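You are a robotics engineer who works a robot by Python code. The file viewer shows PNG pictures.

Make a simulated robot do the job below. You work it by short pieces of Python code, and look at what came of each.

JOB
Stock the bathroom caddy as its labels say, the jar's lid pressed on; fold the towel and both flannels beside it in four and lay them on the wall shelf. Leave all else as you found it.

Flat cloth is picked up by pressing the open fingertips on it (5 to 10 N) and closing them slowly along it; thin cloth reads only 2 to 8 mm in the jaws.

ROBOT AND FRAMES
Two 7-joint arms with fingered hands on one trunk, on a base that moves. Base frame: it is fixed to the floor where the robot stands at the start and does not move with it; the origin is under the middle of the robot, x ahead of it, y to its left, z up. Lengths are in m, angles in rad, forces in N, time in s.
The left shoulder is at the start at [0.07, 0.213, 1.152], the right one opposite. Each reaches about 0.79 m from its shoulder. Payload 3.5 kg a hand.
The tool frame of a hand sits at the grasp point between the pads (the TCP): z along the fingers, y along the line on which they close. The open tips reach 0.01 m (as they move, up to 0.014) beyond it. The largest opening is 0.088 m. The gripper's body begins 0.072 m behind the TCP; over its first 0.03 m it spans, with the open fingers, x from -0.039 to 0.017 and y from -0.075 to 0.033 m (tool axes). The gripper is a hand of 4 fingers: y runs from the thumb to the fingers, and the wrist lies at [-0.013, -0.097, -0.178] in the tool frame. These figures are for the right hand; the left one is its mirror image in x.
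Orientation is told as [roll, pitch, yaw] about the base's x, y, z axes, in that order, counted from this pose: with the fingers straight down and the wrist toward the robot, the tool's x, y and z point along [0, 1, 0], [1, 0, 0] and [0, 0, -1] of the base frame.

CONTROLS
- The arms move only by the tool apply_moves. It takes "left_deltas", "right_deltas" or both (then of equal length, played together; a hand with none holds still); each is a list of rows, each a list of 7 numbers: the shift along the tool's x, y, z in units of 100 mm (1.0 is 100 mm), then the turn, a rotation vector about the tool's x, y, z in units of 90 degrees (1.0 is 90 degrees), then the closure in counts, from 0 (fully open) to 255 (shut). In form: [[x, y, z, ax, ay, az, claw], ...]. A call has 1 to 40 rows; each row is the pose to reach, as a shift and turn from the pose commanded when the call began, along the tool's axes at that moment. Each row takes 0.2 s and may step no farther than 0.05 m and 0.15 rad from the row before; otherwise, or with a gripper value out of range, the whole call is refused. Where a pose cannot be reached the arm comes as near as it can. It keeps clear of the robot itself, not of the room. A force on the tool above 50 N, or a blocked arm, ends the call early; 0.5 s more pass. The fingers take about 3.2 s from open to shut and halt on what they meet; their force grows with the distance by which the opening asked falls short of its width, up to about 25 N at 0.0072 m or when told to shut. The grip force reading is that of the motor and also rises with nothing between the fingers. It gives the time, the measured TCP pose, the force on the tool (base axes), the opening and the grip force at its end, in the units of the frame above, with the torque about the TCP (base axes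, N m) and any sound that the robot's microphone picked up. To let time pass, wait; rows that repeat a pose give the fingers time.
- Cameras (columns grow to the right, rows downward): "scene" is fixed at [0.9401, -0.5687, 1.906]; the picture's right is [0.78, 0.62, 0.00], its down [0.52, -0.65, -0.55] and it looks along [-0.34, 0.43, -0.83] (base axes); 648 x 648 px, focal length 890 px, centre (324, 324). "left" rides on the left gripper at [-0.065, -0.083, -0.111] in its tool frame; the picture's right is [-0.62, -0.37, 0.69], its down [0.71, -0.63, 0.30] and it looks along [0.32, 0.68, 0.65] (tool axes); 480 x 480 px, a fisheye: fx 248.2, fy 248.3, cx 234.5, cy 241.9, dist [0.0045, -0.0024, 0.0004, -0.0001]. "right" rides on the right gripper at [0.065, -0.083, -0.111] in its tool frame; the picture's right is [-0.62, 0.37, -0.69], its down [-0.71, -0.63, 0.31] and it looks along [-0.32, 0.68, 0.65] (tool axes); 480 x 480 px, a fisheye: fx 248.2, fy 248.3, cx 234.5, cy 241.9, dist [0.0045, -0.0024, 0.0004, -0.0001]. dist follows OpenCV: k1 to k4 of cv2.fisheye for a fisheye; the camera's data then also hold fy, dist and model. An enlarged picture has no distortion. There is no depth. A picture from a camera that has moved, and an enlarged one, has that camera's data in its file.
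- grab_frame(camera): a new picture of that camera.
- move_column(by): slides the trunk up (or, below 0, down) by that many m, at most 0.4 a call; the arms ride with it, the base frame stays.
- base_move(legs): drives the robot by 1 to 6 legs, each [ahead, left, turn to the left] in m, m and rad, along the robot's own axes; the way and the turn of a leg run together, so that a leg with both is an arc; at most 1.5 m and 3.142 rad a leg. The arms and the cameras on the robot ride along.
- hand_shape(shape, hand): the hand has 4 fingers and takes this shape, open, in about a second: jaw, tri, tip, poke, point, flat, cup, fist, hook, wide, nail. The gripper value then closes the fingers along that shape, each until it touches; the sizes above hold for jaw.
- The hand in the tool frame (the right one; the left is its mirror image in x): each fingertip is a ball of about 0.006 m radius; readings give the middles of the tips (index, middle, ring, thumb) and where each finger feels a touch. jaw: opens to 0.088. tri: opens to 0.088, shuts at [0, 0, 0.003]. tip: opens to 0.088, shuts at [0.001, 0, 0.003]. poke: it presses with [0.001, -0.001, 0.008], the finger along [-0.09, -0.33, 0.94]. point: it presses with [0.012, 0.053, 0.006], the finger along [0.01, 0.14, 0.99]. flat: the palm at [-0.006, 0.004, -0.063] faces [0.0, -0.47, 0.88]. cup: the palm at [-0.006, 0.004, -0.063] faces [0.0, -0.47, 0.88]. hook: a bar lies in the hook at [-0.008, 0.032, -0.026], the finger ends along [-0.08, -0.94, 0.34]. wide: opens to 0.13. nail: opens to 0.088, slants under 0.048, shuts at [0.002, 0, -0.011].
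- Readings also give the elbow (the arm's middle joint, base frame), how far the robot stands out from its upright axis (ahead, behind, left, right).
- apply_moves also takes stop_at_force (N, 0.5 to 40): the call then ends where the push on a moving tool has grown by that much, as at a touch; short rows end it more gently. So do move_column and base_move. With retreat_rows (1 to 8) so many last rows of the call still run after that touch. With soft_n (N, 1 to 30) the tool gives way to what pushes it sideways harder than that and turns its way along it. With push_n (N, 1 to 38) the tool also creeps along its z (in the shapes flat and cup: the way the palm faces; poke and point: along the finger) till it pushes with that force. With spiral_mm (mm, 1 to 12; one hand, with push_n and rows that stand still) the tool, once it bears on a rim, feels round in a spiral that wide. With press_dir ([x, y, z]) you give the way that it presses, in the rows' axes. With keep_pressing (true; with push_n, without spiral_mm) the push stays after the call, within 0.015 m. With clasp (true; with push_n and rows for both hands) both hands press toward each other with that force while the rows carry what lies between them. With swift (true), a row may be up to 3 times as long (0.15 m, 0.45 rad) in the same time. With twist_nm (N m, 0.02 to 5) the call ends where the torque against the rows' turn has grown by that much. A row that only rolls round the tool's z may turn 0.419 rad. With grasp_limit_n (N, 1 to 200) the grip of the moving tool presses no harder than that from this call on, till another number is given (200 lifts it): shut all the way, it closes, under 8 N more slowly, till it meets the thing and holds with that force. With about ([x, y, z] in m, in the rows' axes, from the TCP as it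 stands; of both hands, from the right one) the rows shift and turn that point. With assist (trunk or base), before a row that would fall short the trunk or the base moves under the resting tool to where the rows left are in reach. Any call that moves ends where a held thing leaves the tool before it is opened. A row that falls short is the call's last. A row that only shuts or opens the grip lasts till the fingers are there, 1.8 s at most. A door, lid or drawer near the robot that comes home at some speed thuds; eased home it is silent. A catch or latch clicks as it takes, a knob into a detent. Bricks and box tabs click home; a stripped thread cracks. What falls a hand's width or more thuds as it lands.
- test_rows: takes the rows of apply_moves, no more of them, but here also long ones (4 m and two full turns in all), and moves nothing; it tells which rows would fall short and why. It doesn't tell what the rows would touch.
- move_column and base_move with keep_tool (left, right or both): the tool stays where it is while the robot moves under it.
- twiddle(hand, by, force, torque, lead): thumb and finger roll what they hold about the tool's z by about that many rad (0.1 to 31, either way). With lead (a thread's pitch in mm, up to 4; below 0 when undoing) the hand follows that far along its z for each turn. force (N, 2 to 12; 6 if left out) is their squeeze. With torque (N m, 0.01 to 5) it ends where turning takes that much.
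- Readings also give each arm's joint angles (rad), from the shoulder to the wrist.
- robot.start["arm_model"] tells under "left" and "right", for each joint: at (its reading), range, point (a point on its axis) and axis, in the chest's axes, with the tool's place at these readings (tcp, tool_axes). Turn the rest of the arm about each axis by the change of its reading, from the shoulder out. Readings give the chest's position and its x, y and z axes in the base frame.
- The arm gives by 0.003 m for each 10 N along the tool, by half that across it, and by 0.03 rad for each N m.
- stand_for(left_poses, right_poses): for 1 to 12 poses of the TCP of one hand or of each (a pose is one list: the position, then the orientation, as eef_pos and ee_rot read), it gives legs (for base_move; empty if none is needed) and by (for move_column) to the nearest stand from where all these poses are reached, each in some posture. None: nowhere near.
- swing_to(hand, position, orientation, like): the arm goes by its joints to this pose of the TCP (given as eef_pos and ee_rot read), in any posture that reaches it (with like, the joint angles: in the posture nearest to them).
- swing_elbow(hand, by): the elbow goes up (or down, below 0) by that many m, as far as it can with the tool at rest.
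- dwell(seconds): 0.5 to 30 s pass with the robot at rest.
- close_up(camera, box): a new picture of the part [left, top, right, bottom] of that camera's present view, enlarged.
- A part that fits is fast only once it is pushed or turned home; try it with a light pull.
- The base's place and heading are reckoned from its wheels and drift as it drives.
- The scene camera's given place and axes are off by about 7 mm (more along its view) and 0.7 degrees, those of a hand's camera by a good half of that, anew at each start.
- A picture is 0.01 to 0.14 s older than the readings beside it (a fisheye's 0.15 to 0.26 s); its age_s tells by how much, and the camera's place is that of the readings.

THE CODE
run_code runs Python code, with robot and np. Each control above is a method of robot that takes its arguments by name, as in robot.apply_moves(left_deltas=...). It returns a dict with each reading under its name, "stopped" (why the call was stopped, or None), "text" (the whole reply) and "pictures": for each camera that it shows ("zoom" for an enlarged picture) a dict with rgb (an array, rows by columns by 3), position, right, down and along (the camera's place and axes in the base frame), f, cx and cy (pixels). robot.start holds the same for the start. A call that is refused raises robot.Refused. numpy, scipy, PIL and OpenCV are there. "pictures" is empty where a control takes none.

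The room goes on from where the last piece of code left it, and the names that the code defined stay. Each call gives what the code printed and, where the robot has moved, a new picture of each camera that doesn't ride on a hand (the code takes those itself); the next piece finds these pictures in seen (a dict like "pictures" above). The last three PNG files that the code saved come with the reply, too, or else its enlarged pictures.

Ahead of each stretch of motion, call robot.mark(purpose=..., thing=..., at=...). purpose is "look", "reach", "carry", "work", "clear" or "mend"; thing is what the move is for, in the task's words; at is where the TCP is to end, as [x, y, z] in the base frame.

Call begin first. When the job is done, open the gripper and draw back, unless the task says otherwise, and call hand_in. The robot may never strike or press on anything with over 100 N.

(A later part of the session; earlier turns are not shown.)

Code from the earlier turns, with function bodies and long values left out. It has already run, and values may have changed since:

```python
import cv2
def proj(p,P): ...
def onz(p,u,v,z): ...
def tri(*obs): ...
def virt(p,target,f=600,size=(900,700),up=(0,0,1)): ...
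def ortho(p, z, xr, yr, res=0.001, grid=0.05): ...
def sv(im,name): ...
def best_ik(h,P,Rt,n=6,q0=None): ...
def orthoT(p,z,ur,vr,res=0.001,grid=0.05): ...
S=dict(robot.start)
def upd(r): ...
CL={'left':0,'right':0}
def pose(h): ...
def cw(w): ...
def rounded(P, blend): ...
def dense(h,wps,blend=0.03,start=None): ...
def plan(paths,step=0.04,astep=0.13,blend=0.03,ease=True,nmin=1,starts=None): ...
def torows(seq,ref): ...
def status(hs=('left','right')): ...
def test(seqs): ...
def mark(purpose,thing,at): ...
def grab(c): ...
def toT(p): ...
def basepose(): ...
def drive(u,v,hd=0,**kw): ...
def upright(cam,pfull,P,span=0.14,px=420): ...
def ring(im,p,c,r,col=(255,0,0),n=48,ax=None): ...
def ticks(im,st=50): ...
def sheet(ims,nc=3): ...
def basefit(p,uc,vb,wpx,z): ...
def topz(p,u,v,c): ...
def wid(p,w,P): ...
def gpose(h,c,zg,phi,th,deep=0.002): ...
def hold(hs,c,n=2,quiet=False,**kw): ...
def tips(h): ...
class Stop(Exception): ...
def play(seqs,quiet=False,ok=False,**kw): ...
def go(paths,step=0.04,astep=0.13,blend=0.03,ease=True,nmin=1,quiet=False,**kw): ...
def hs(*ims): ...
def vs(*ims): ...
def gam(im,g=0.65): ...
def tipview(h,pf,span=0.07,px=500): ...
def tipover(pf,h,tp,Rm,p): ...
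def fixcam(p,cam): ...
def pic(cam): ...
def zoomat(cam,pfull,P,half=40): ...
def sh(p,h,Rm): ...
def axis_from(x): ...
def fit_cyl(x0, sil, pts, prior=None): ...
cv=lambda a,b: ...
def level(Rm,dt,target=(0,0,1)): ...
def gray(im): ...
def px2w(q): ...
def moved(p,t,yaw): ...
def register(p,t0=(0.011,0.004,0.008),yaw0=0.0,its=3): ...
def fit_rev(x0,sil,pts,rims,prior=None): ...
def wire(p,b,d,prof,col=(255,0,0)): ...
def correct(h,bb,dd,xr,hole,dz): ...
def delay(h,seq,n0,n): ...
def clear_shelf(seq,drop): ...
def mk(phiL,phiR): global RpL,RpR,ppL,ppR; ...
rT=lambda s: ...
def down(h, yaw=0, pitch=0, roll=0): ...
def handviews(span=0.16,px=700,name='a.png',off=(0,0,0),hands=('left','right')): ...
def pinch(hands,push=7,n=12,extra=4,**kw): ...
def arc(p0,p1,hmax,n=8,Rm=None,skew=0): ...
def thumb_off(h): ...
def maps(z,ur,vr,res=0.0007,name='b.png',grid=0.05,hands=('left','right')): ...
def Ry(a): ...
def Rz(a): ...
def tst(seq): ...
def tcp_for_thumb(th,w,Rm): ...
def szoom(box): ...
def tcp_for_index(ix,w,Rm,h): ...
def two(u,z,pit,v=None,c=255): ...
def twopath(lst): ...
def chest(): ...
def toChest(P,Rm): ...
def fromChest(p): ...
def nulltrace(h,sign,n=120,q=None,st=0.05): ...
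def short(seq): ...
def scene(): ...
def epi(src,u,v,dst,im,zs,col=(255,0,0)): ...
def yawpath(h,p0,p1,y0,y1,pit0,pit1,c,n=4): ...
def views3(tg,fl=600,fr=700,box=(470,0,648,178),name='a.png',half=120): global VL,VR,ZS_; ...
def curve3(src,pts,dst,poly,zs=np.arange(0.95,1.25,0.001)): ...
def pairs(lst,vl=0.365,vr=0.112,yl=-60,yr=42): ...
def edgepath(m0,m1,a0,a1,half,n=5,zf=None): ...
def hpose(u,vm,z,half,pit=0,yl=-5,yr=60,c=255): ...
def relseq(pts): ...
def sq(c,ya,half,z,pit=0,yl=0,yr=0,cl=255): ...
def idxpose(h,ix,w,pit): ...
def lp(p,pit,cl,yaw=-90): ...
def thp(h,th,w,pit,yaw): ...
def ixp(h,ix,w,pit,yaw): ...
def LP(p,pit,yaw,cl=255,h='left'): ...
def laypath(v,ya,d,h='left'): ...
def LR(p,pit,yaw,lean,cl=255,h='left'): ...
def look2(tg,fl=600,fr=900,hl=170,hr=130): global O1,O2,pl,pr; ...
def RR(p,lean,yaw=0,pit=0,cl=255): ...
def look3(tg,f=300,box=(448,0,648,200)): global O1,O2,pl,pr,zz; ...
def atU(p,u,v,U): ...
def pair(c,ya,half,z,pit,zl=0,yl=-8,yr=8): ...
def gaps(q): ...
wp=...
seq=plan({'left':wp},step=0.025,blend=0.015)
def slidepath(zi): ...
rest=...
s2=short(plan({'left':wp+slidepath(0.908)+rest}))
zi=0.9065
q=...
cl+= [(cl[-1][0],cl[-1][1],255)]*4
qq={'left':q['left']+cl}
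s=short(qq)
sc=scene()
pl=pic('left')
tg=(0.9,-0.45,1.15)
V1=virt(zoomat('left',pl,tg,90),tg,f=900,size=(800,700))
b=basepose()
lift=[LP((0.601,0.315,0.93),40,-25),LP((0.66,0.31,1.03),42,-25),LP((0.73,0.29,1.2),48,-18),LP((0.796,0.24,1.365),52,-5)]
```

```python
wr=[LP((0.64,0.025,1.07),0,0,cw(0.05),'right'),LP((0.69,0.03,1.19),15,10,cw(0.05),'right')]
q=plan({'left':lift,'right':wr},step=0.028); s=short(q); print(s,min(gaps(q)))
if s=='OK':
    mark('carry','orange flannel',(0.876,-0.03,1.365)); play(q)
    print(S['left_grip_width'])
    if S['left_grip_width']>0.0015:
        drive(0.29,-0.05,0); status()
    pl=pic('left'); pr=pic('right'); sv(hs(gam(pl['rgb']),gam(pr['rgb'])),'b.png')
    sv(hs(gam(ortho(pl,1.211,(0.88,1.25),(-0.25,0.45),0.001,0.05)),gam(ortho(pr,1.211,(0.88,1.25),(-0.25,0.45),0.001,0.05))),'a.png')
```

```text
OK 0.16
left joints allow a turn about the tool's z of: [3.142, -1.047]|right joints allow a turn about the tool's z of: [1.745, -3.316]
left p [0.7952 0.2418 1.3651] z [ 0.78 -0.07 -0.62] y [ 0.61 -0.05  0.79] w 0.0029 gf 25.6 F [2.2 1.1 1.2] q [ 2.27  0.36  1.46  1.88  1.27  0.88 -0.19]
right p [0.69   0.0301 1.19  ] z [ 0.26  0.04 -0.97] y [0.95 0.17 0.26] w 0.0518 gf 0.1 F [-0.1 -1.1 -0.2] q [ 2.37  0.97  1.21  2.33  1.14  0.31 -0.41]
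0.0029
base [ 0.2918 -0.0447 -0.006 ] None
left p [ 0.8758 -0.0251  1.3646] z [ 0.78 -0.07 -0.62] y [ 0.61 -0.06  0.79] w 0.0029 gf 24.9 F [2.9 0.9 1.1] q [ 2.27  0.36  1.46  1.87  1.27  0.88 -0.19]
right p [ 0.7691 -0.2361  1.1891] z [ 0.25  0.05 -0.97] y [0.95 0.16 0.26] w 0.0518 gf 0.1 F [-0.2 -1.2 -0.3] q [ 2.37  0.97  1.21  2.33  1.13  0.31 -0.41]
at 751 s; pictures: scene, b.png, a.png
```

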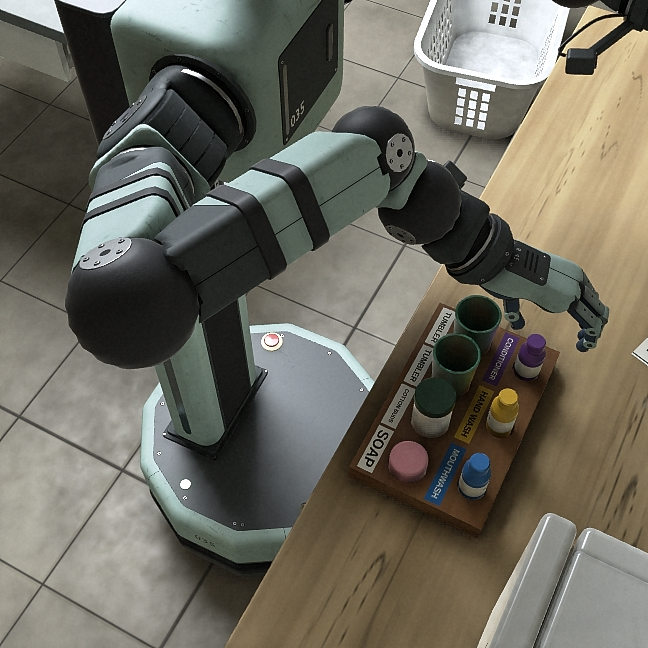

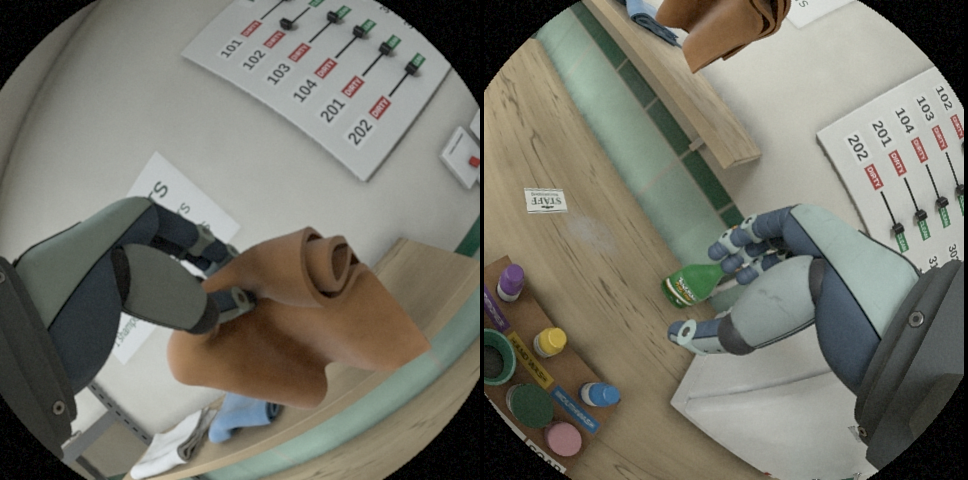

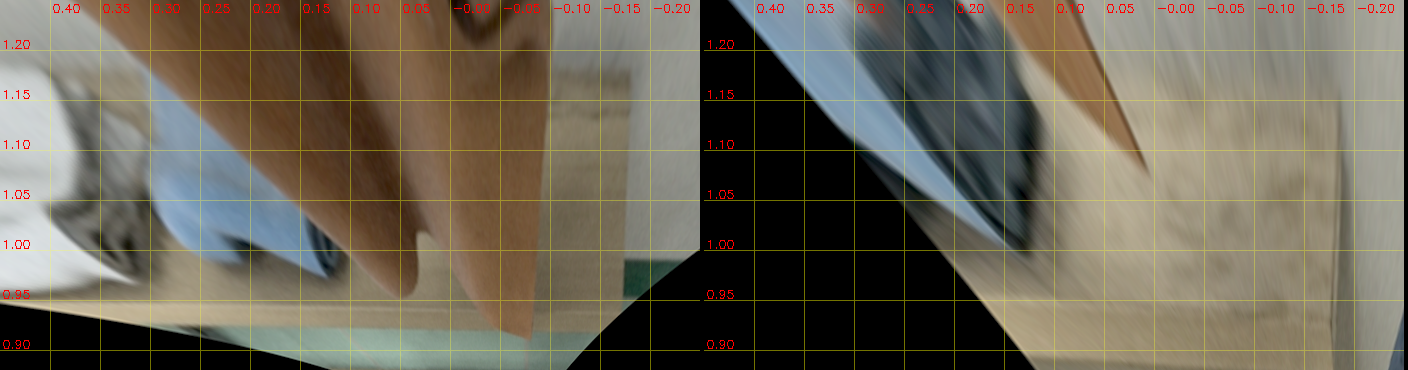

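```python
print('board BL',tri((pl,367,181),(pr,816-484,133)))
print('slider',tri((pl,414,65),(pr,898-484,232)))
p=pose('left')[0]
P,e=tri((pl,431,346),(pr,694-484,72)); print('corner',P-p,e)
tg=p+(0,0,-0.07)
V1=virt(pl,tg,f=450,size=(800,700)); V2=virt(zoomat('right',pr,tg,80),tg,f=1000,size=(800,700))
sv(hs(ticks(gam(V1['rgb'],0.7)),ticks(gam(V2['rgb'],0.6))),'a.png')
for pit in (48,54):
    W=[LP(p_,pi,0) for p_,pi in (((0.96,-0.035,1.368),pit),((1.105,-0.05,1.365),pit),((1.11,-0.05,1.34),pit),((1.05,-0.03,1.296),pit),((1.012,-0.02,1.23),38),((0.95,-0.02,1.27),36))]
    print(pit,short(plan({'left':W})))
```

```text
board BL (array([ 1.1704, -0.2082,  1.3249]), [0.0013, 0.0013])
slider (array([ 1.1634, -0.4853,  1.3886]), [0.0037, 0.0037])
corner [ 0.0041 -0.057  -0.1228] [0.0035, 0.0035]
48 left hand would fall short: row 7.. (row 7..: the arm is stretched /14
54 OK
at 751 s; pictures: scene, a.png
```

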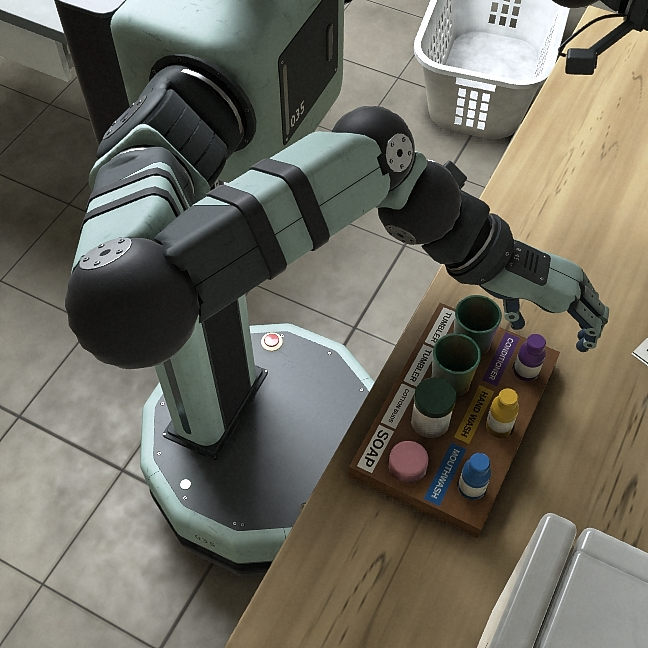

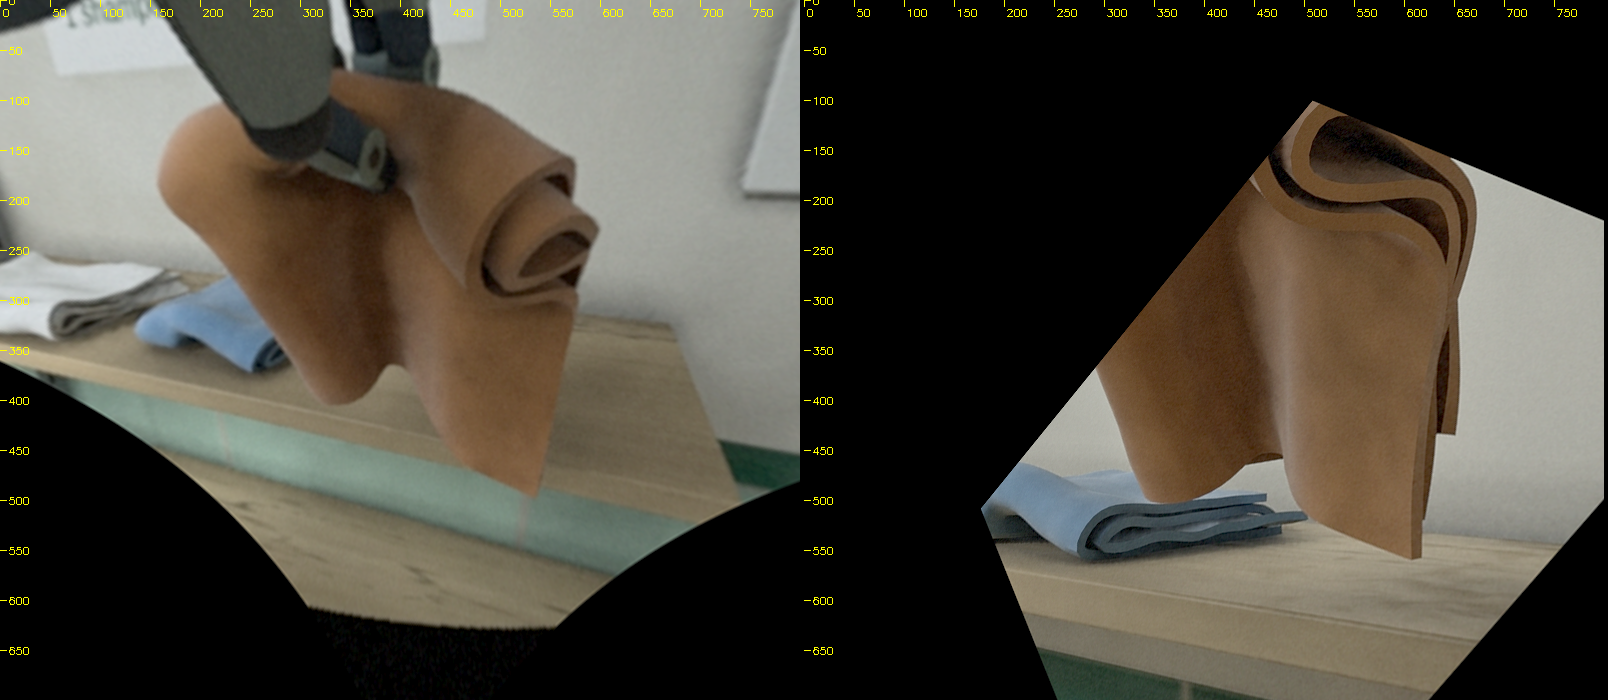

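```python
W=[LP((0.96,-0.033,1.364),54,-3),LP((1.104,-0.045,1.356),56,0),LP((1.108,-0.045,1.331),56,0),LP((1.082,-0.036,1.313),56,0),LP((1.05,-0.026,1.290),53,0)]
q=plan({'left':W[:2]},step=0.03); q2=plan({'left':W[2:]},step=0.012,blend=0.01,starts={'left':W[1]})
qq={'left':q['left']+q2['left']}; s=short(qq); print(s,len(qq['left']))
def lookshelf(tg,name='a.png',fl=600,fr=1500):
    global V1,V2,pl,pr
    pl=pic('left'); pr=pic('right')
    V1=virt(zoomat('left',pl,tg,180),tg,f=fl,size=(900,700)); V2=virt(zoomat('right',pr,tg,60),tg,f=fr,size=(900,700))
    sv(hs(ticks(gam(V1['rgb'],0.6)),ticks(gam(V2['rgb'],0.6))),name)
if s=='OK':
    mark('carry','orange flannel',W[-1][0]); play(qq); lookshelf(pose('left')[0]+(0.02,0,-0.045))
```

```text
OK 21
left joints allow a turn about the tool's z of: [1.745, -1.047]
left p [ 1.0489 -0.0252  1.2897] z [ 0.8 -0.  -0.6] y [ 0.6 -0.   0.8] w 0.0029 gf 25.2 F [2.6 1.  1.1] q [ 2.    0.14  1.12  1.17  0.48  0.8  -0.74]
at 756 s; pictures: scene, a.png
```

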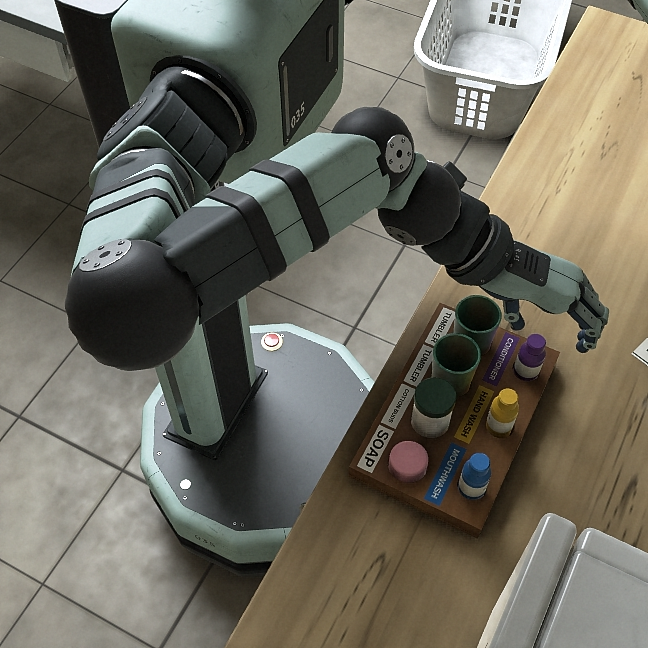

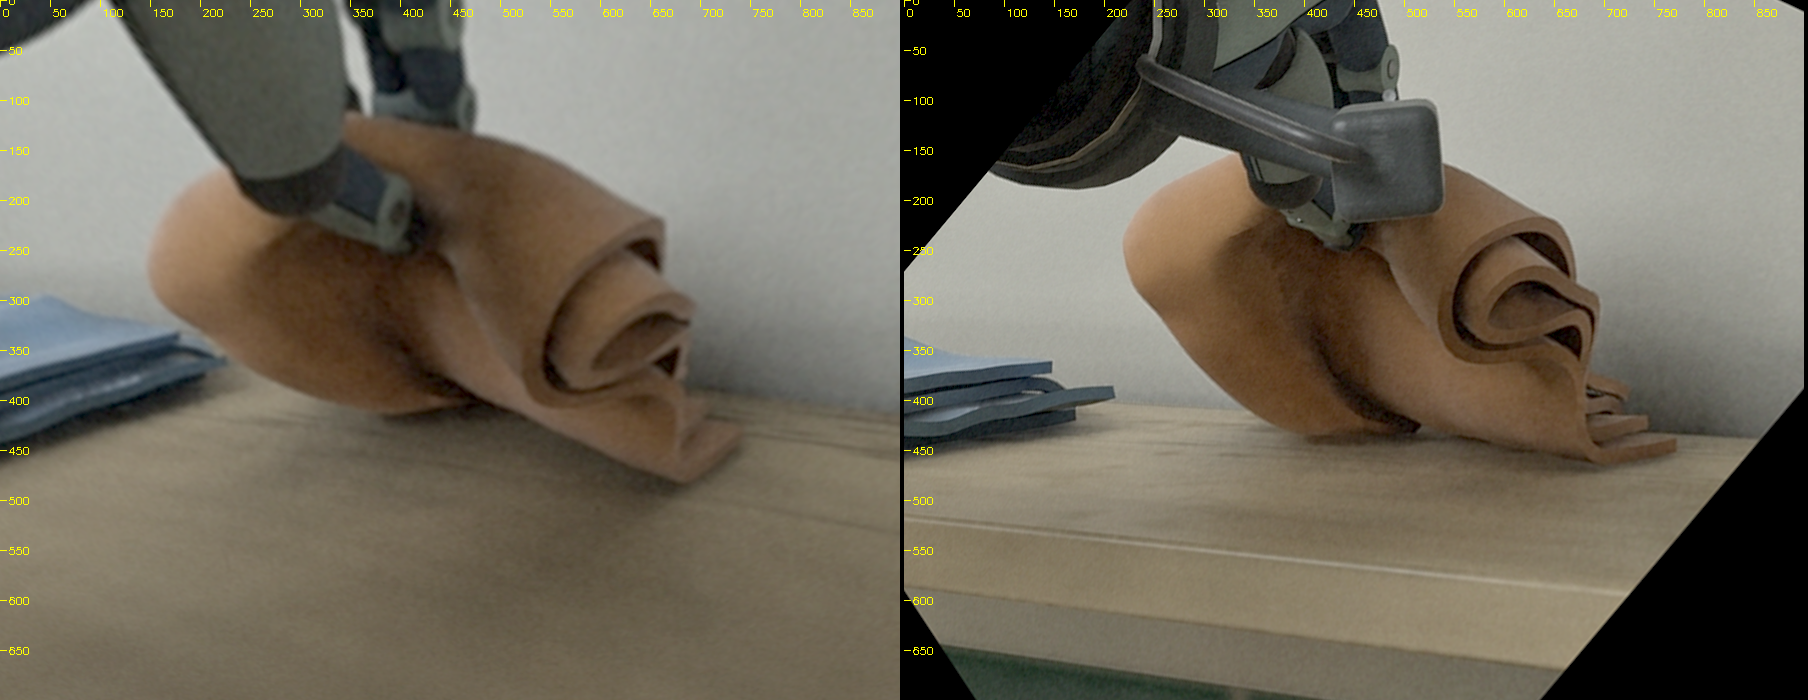

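```python
W=[LP((1.022,-0.021,1.266),49,0),LP((1.007,-0.02,1.243),45,0),LP((1.008,-0.02,1.228),42,0)]
q=plan({'left':W},step=0.012,blend=0.01); s=short(q); print(s)
if s=='OK':
    play(q); print(tips('left')); lookshelf(pose('left')[0]+(0.02,0,0.0))
```

```text
OK
left joints allow a turn about the tool's z of: [1.92, -1.222]
left p [ 1.0078 -0.0195  1.2308] z [ 0.67 -0.   -0.74] y [0.74 0.   0.67] w 0.0026 gf 25.3 F [2.1 1.7 4.1] q [ 1.97  0.22  1.22  1.35  0.72  0.8  -0.62]
[[ 1.0168 -0.0257  1.2325]
 [ 1.0164 -0.0113  1.2348]
 [ 1.0137  0.0043  1.2345]
 [ 1.0011 -0.0165  1.2218]]
at 758 s; pictures: scene, a.png
```

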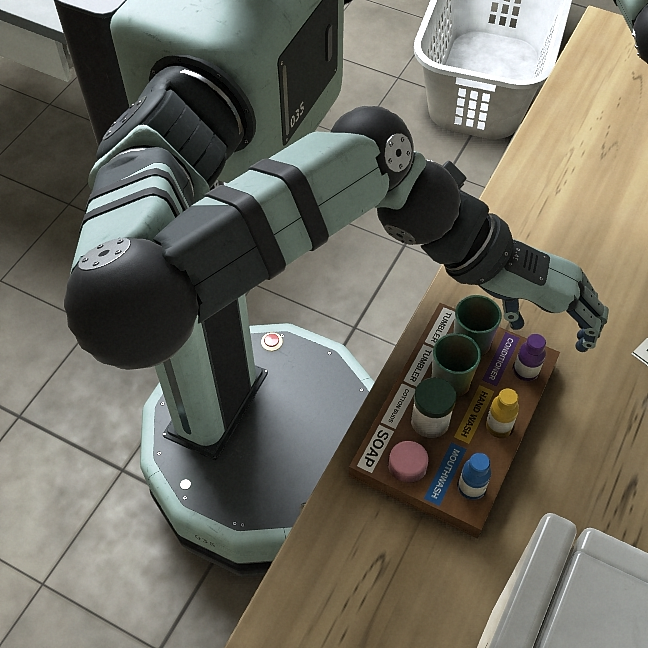

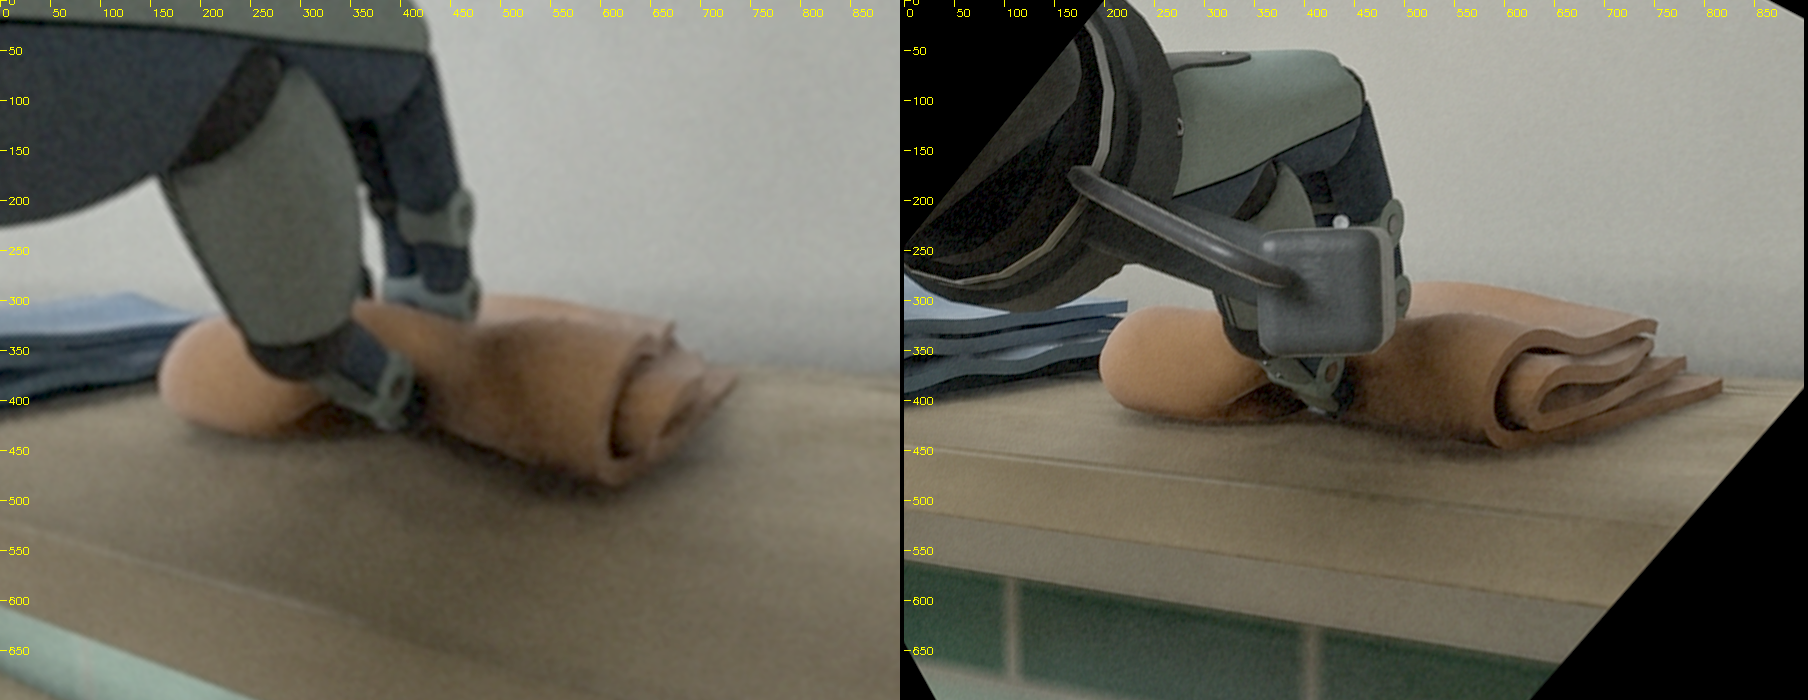

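```python
R1=pose('left')[1]; th0=pose('left')[0]+R1@np.array([0,-0.008,0.002])+np.array([0,0,0.001])
rel=[]
for w in np.linspace(0.003,0.056,10)[1:]:
    f=w/0.056
    rel.append((tcp_for_thumb(th0+np.array([-0.052*f**1.3,0,0.001]),w,R1),R1,cw(w)))
q2=plan({'left':[LP((0.955,-0.02,1.275),36,0,cw(0.056)),LP((0.95,-0.015,1.30),28,0,cw(0.05))]},step=0.025,starts={'left':rel[-1]})
qq={'left':rel+q2['left']}; s=short(qq); print(s)
if s=='OK':
    mark('clear','orange flannel',(0.95,-0.015,1.30)); play(qq); lookshelf((1.04,0.03,1.225),fl=750,fr=1300)
    sv(gam(ortho(pl,1.225,(0.88,1.22),(-0.2,0.45),0.0007,0.05)),'b.png')
```

```text
OK
left joints allow a turn about the tool's z of: [1.745, -0.698]
left p [ 0.9505 -0.0163  1.2984] z [ 0.47  0.   -0.88] y [0.88 0.   0.47] w 0.0512 gf 0.1 F [1.8 0.7 0.5] q [ 2.12  0.21  1.47  1.31  1.2   0.49 -0.54]
at 761 s; pictures: scene, a.png, b.png
```

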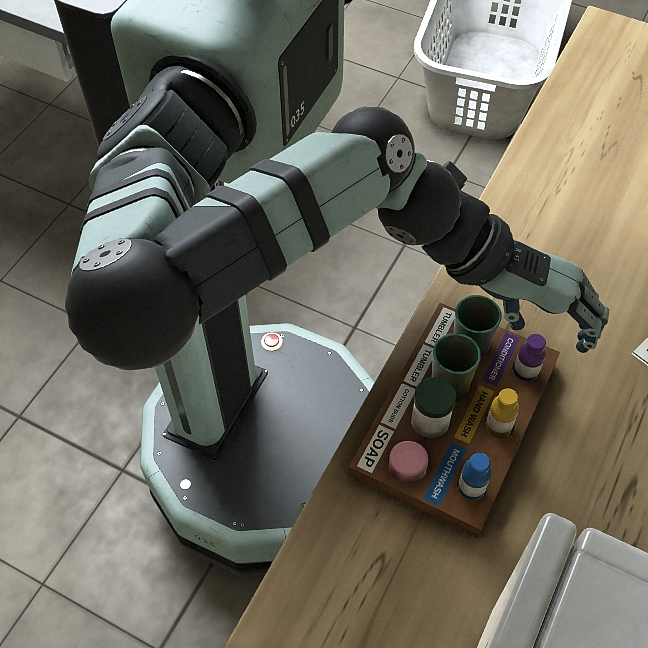

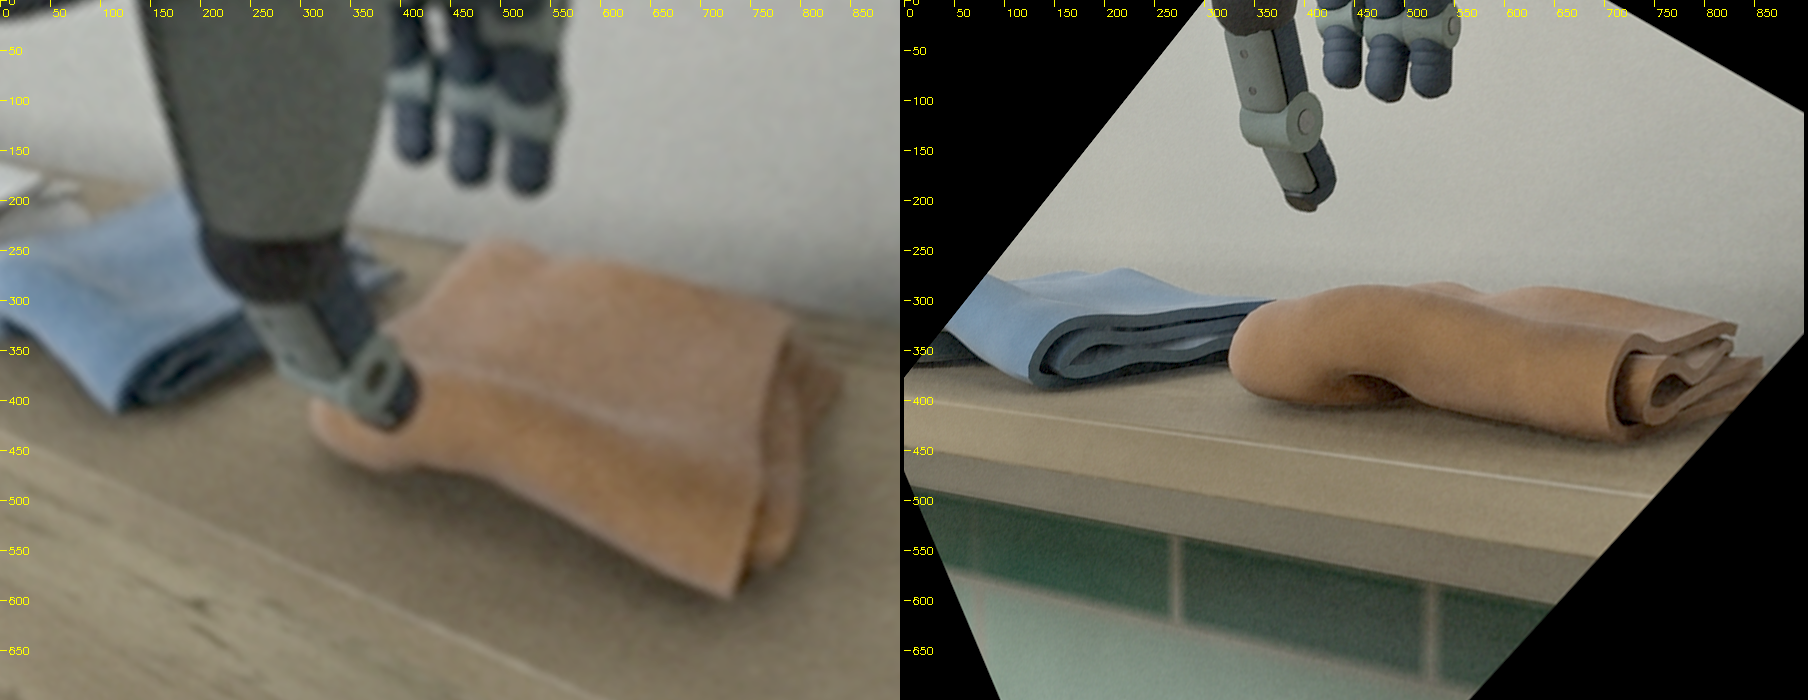

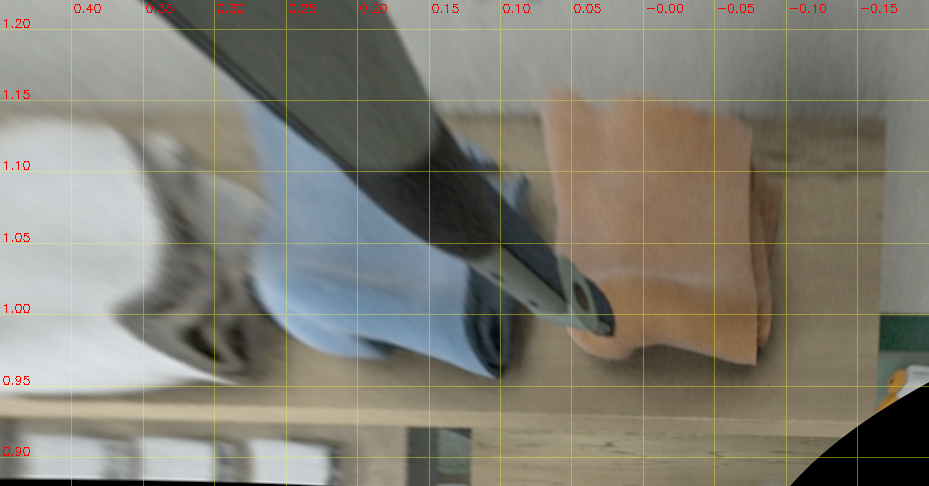

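```python
c=cw(0.014)
W1=[LP((0.99,-0.003,1.28),24,0,cw(0.025)),LP((1.0,-0.002,1.255),22,0,c),LP((1.0,-0.002,1.236),22,0,c)]
W2=[LP((1.0,0.0,1.275),22,0,c),LP((1.0,0.175,1.28),22,0,c),LP((0.998,0.18,1.255),22,0,c),LP((0.998,0.18,1.236),22,0,c)]
print(short(plan({'left':W1+W2},step=0.02)))
q=plan({'left':W1},step=0.014,blend=0.008); s=short(q)
if s=='OK':
    mark('work','orange flannel',W1[-1][0]); play(q); print(tips('left'))
    q=plan({'left':W2[:2]},step=0.03,blend=0.02)
    mark('work','blue flannel',W2[-1][0]); play(q); lookshelf((1.02,0.09,1.225),fl=650,fr=1300)
    sv(gam(ortho(pl,1.225,(0.88,1.22),(-0.2,0.6),0.0007,0.05)),'b.png')
```

```text
OK
left joints allow a turn about the tool's z of: [1.396, -0.524]
left p [ 1.0008 -0.0015  1.2371] z [ 0.38  0.   -0.93] y [0.93 0.   0.38] w 0.0134 gf 0.1 F [2.8 0.6 4. ] q [ 1.98  0.16  1.42  1.05  1.03  0.4  -0.74]
[[ 1.0144 -0.0068  1.2394]
 [ 1.0134  0.0077  1.2392]
 [ 1.0135  0.0217  1.2421]
 [ 0.9908 -0.0012  1.231 ]]
left joints allow a turn about the tool's z of: [1.222, -0.873]
left p [1.0003 0.1746 1.2784] z [ 0.37  0.   -0.93] y [0.93 0.   0.37] w 0.015 gf 0.1 F [ 1.6  0.2 -0.1] q [ 2.08  0.58  1.38  1.18  0.96  0.23 -0.99]
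at 767 s; pictures: scene, a.png, b.png
```

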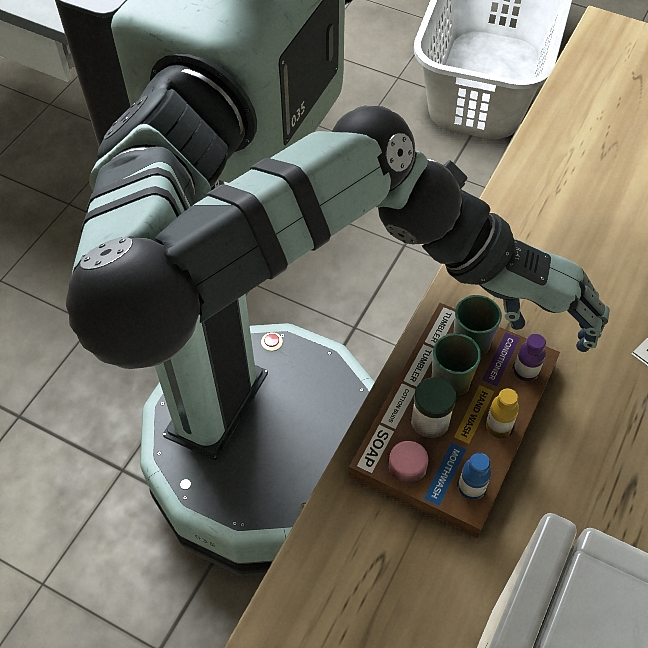

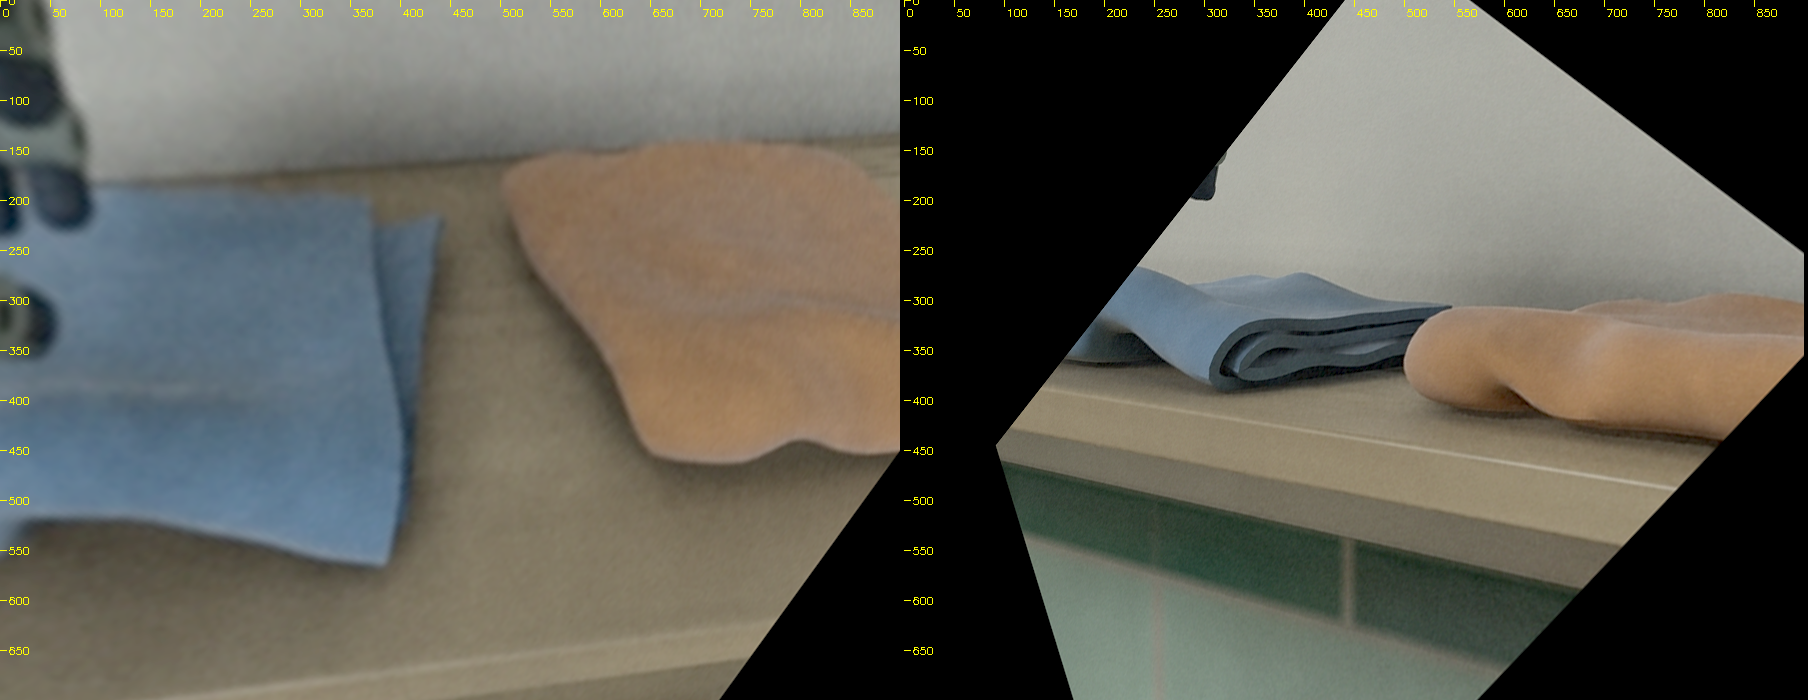

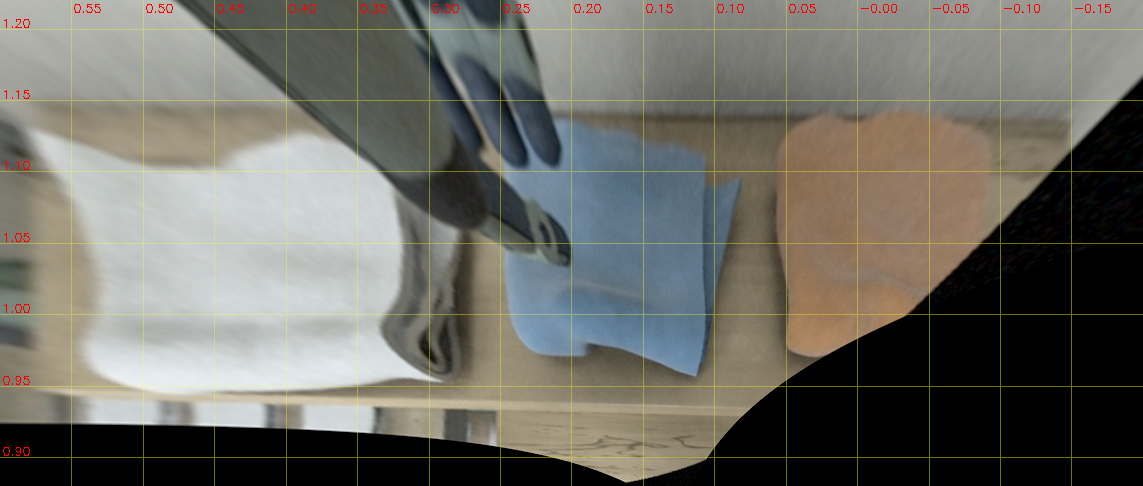

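```python
W=[LP((0.996,0.172,1.255),22,0,c),LP((0.996,0.172,1.235),22,0,c)]
q=plan({'left':W},step=0.014,blend=0.008); s=short(q); print(s)
if s=='OK':
    mark('work','blue flannel',W[-1][0]); play(q)
    Wb=[LP((0.99,0.172,1.275),22,0,cw(0.025)),LP((0.93,0.175,1.33),22,0,cw(0.06)),LP((0.87,0.18,1.36),22,0,0)]
    q=plan({'left':Wb},step=0.025); s=short(q); print(s)
    if s=='OK':
        mark('clear','blue flannel',Wb[-1][0]); play(q); lookshelf((1.02,0.12,1.225),fl=800,fr=1100)
        sv(gam(ortho(pl,1.225,(0.88,1.22),(-0.2,0.65),0.0007,0.05)),'b.png')
```

```text
OK
left joints allow a turn about the tool's z of: [1.396, -1.047]
left p [0.995  0.1717 1.2362] z [ 0.37  0.   -0.93] y [0.93 0.   0.37] w 0.0141 gf 0.1 F [2.  0.9 3.2] q [ 2.    0.64  1.39  1.31  0.92  0.32 -0.96]
OK
left joints allow a turn about the tool's z of: [2.269, -1.571]
left p [0.8707 0.1805 1.359 ] z [ 0.37 -0.   -0.93] y [ 0.93 -0.    0.37] w 0.0627 gf 0.0 F [1.7 0.5 0.1] q [ 2.45  0.77  1.35  1.65  1.26  0.13 -0.7 ]
at 773 s; pictures: scene, a.png, b.png
```

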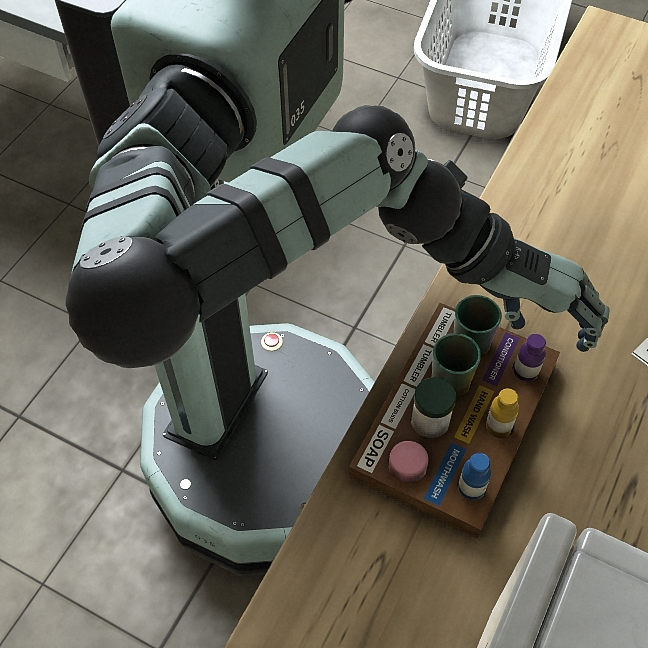

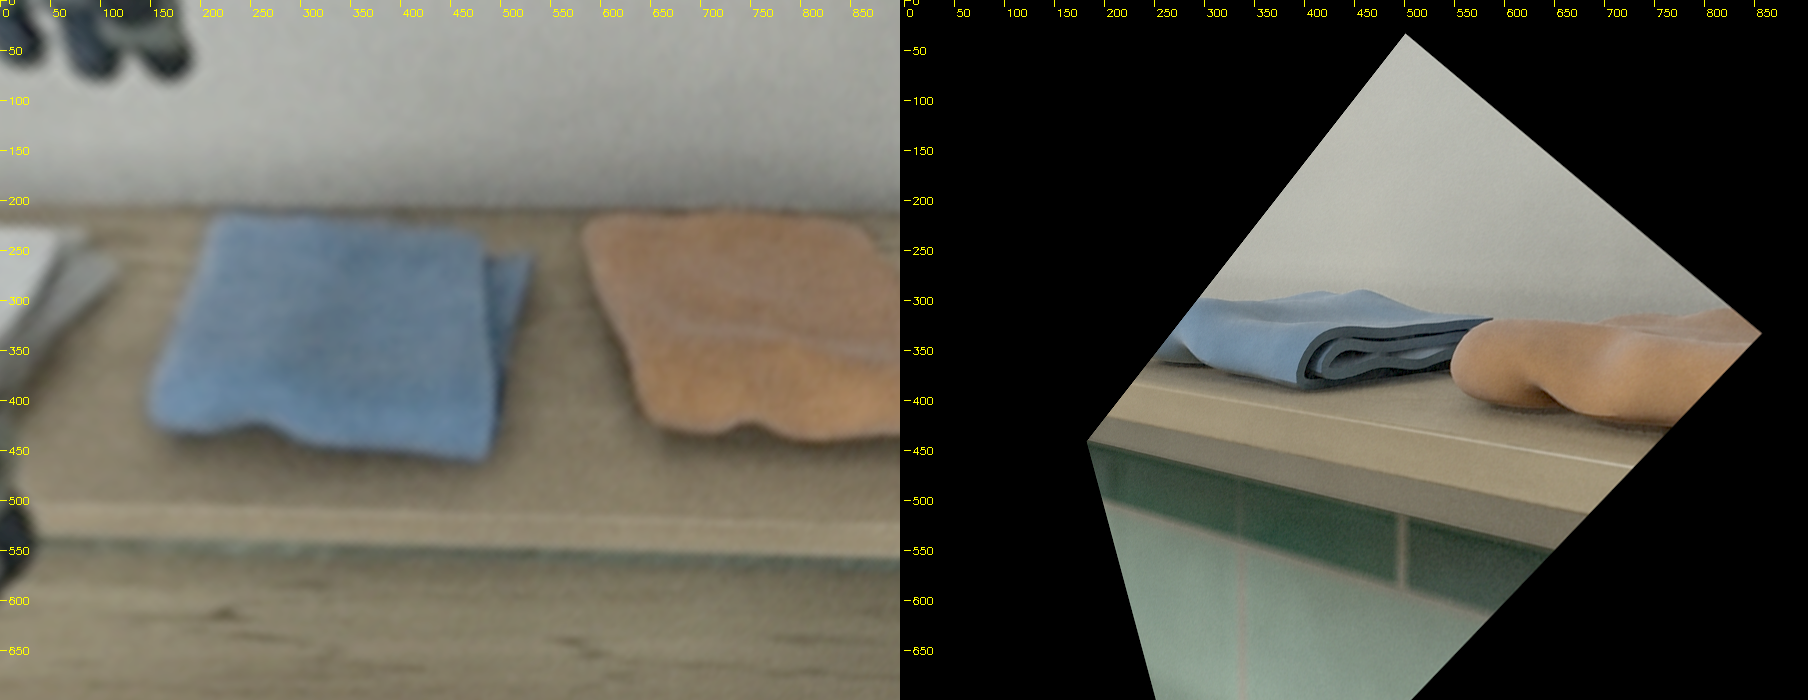

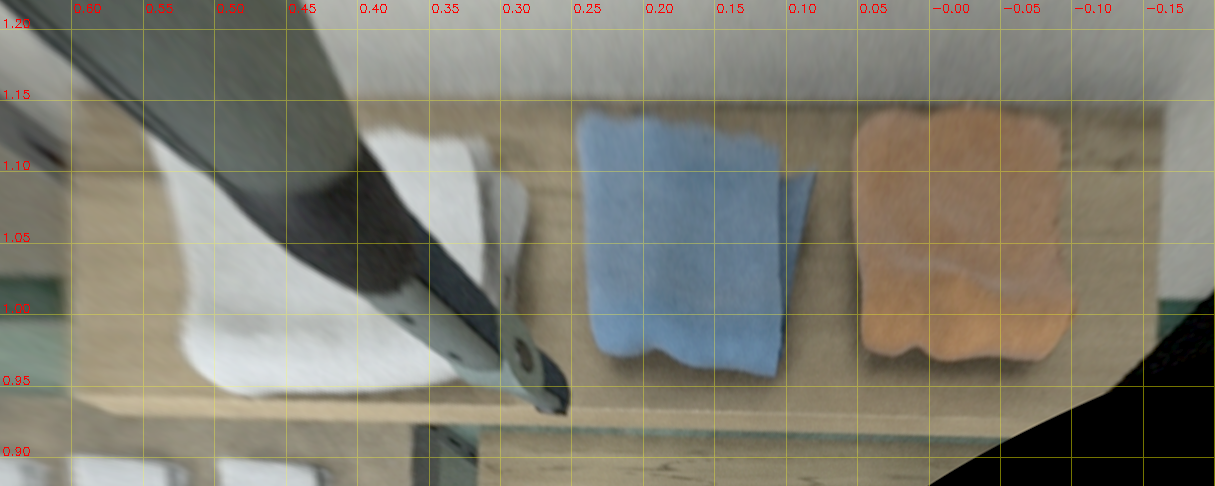

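```python
z=szoom((340,280,580,540)); pr=pic('right'); tg=(0.71,-0.2,0.94)
V2=virt(pr,tg,f=520,size=(800,648))
sv(hs(gam(z['rgb'],0.7),gam(V2['rgb'],0.7)),'a.png')
sp=robot.start['pictures']; print(list(sp))
sv(hs(*[sp[k]['rgb'] for k in sp]),'b.png')
sc=scene(); pl=pic('left')
sv(hs(sc['rgb'],pl['rgb'],pr['rgb']),'c.png')
```

```text
['scene', 'right', 'left']
at 777 s; pictures: a.png, b.png, c.png
```

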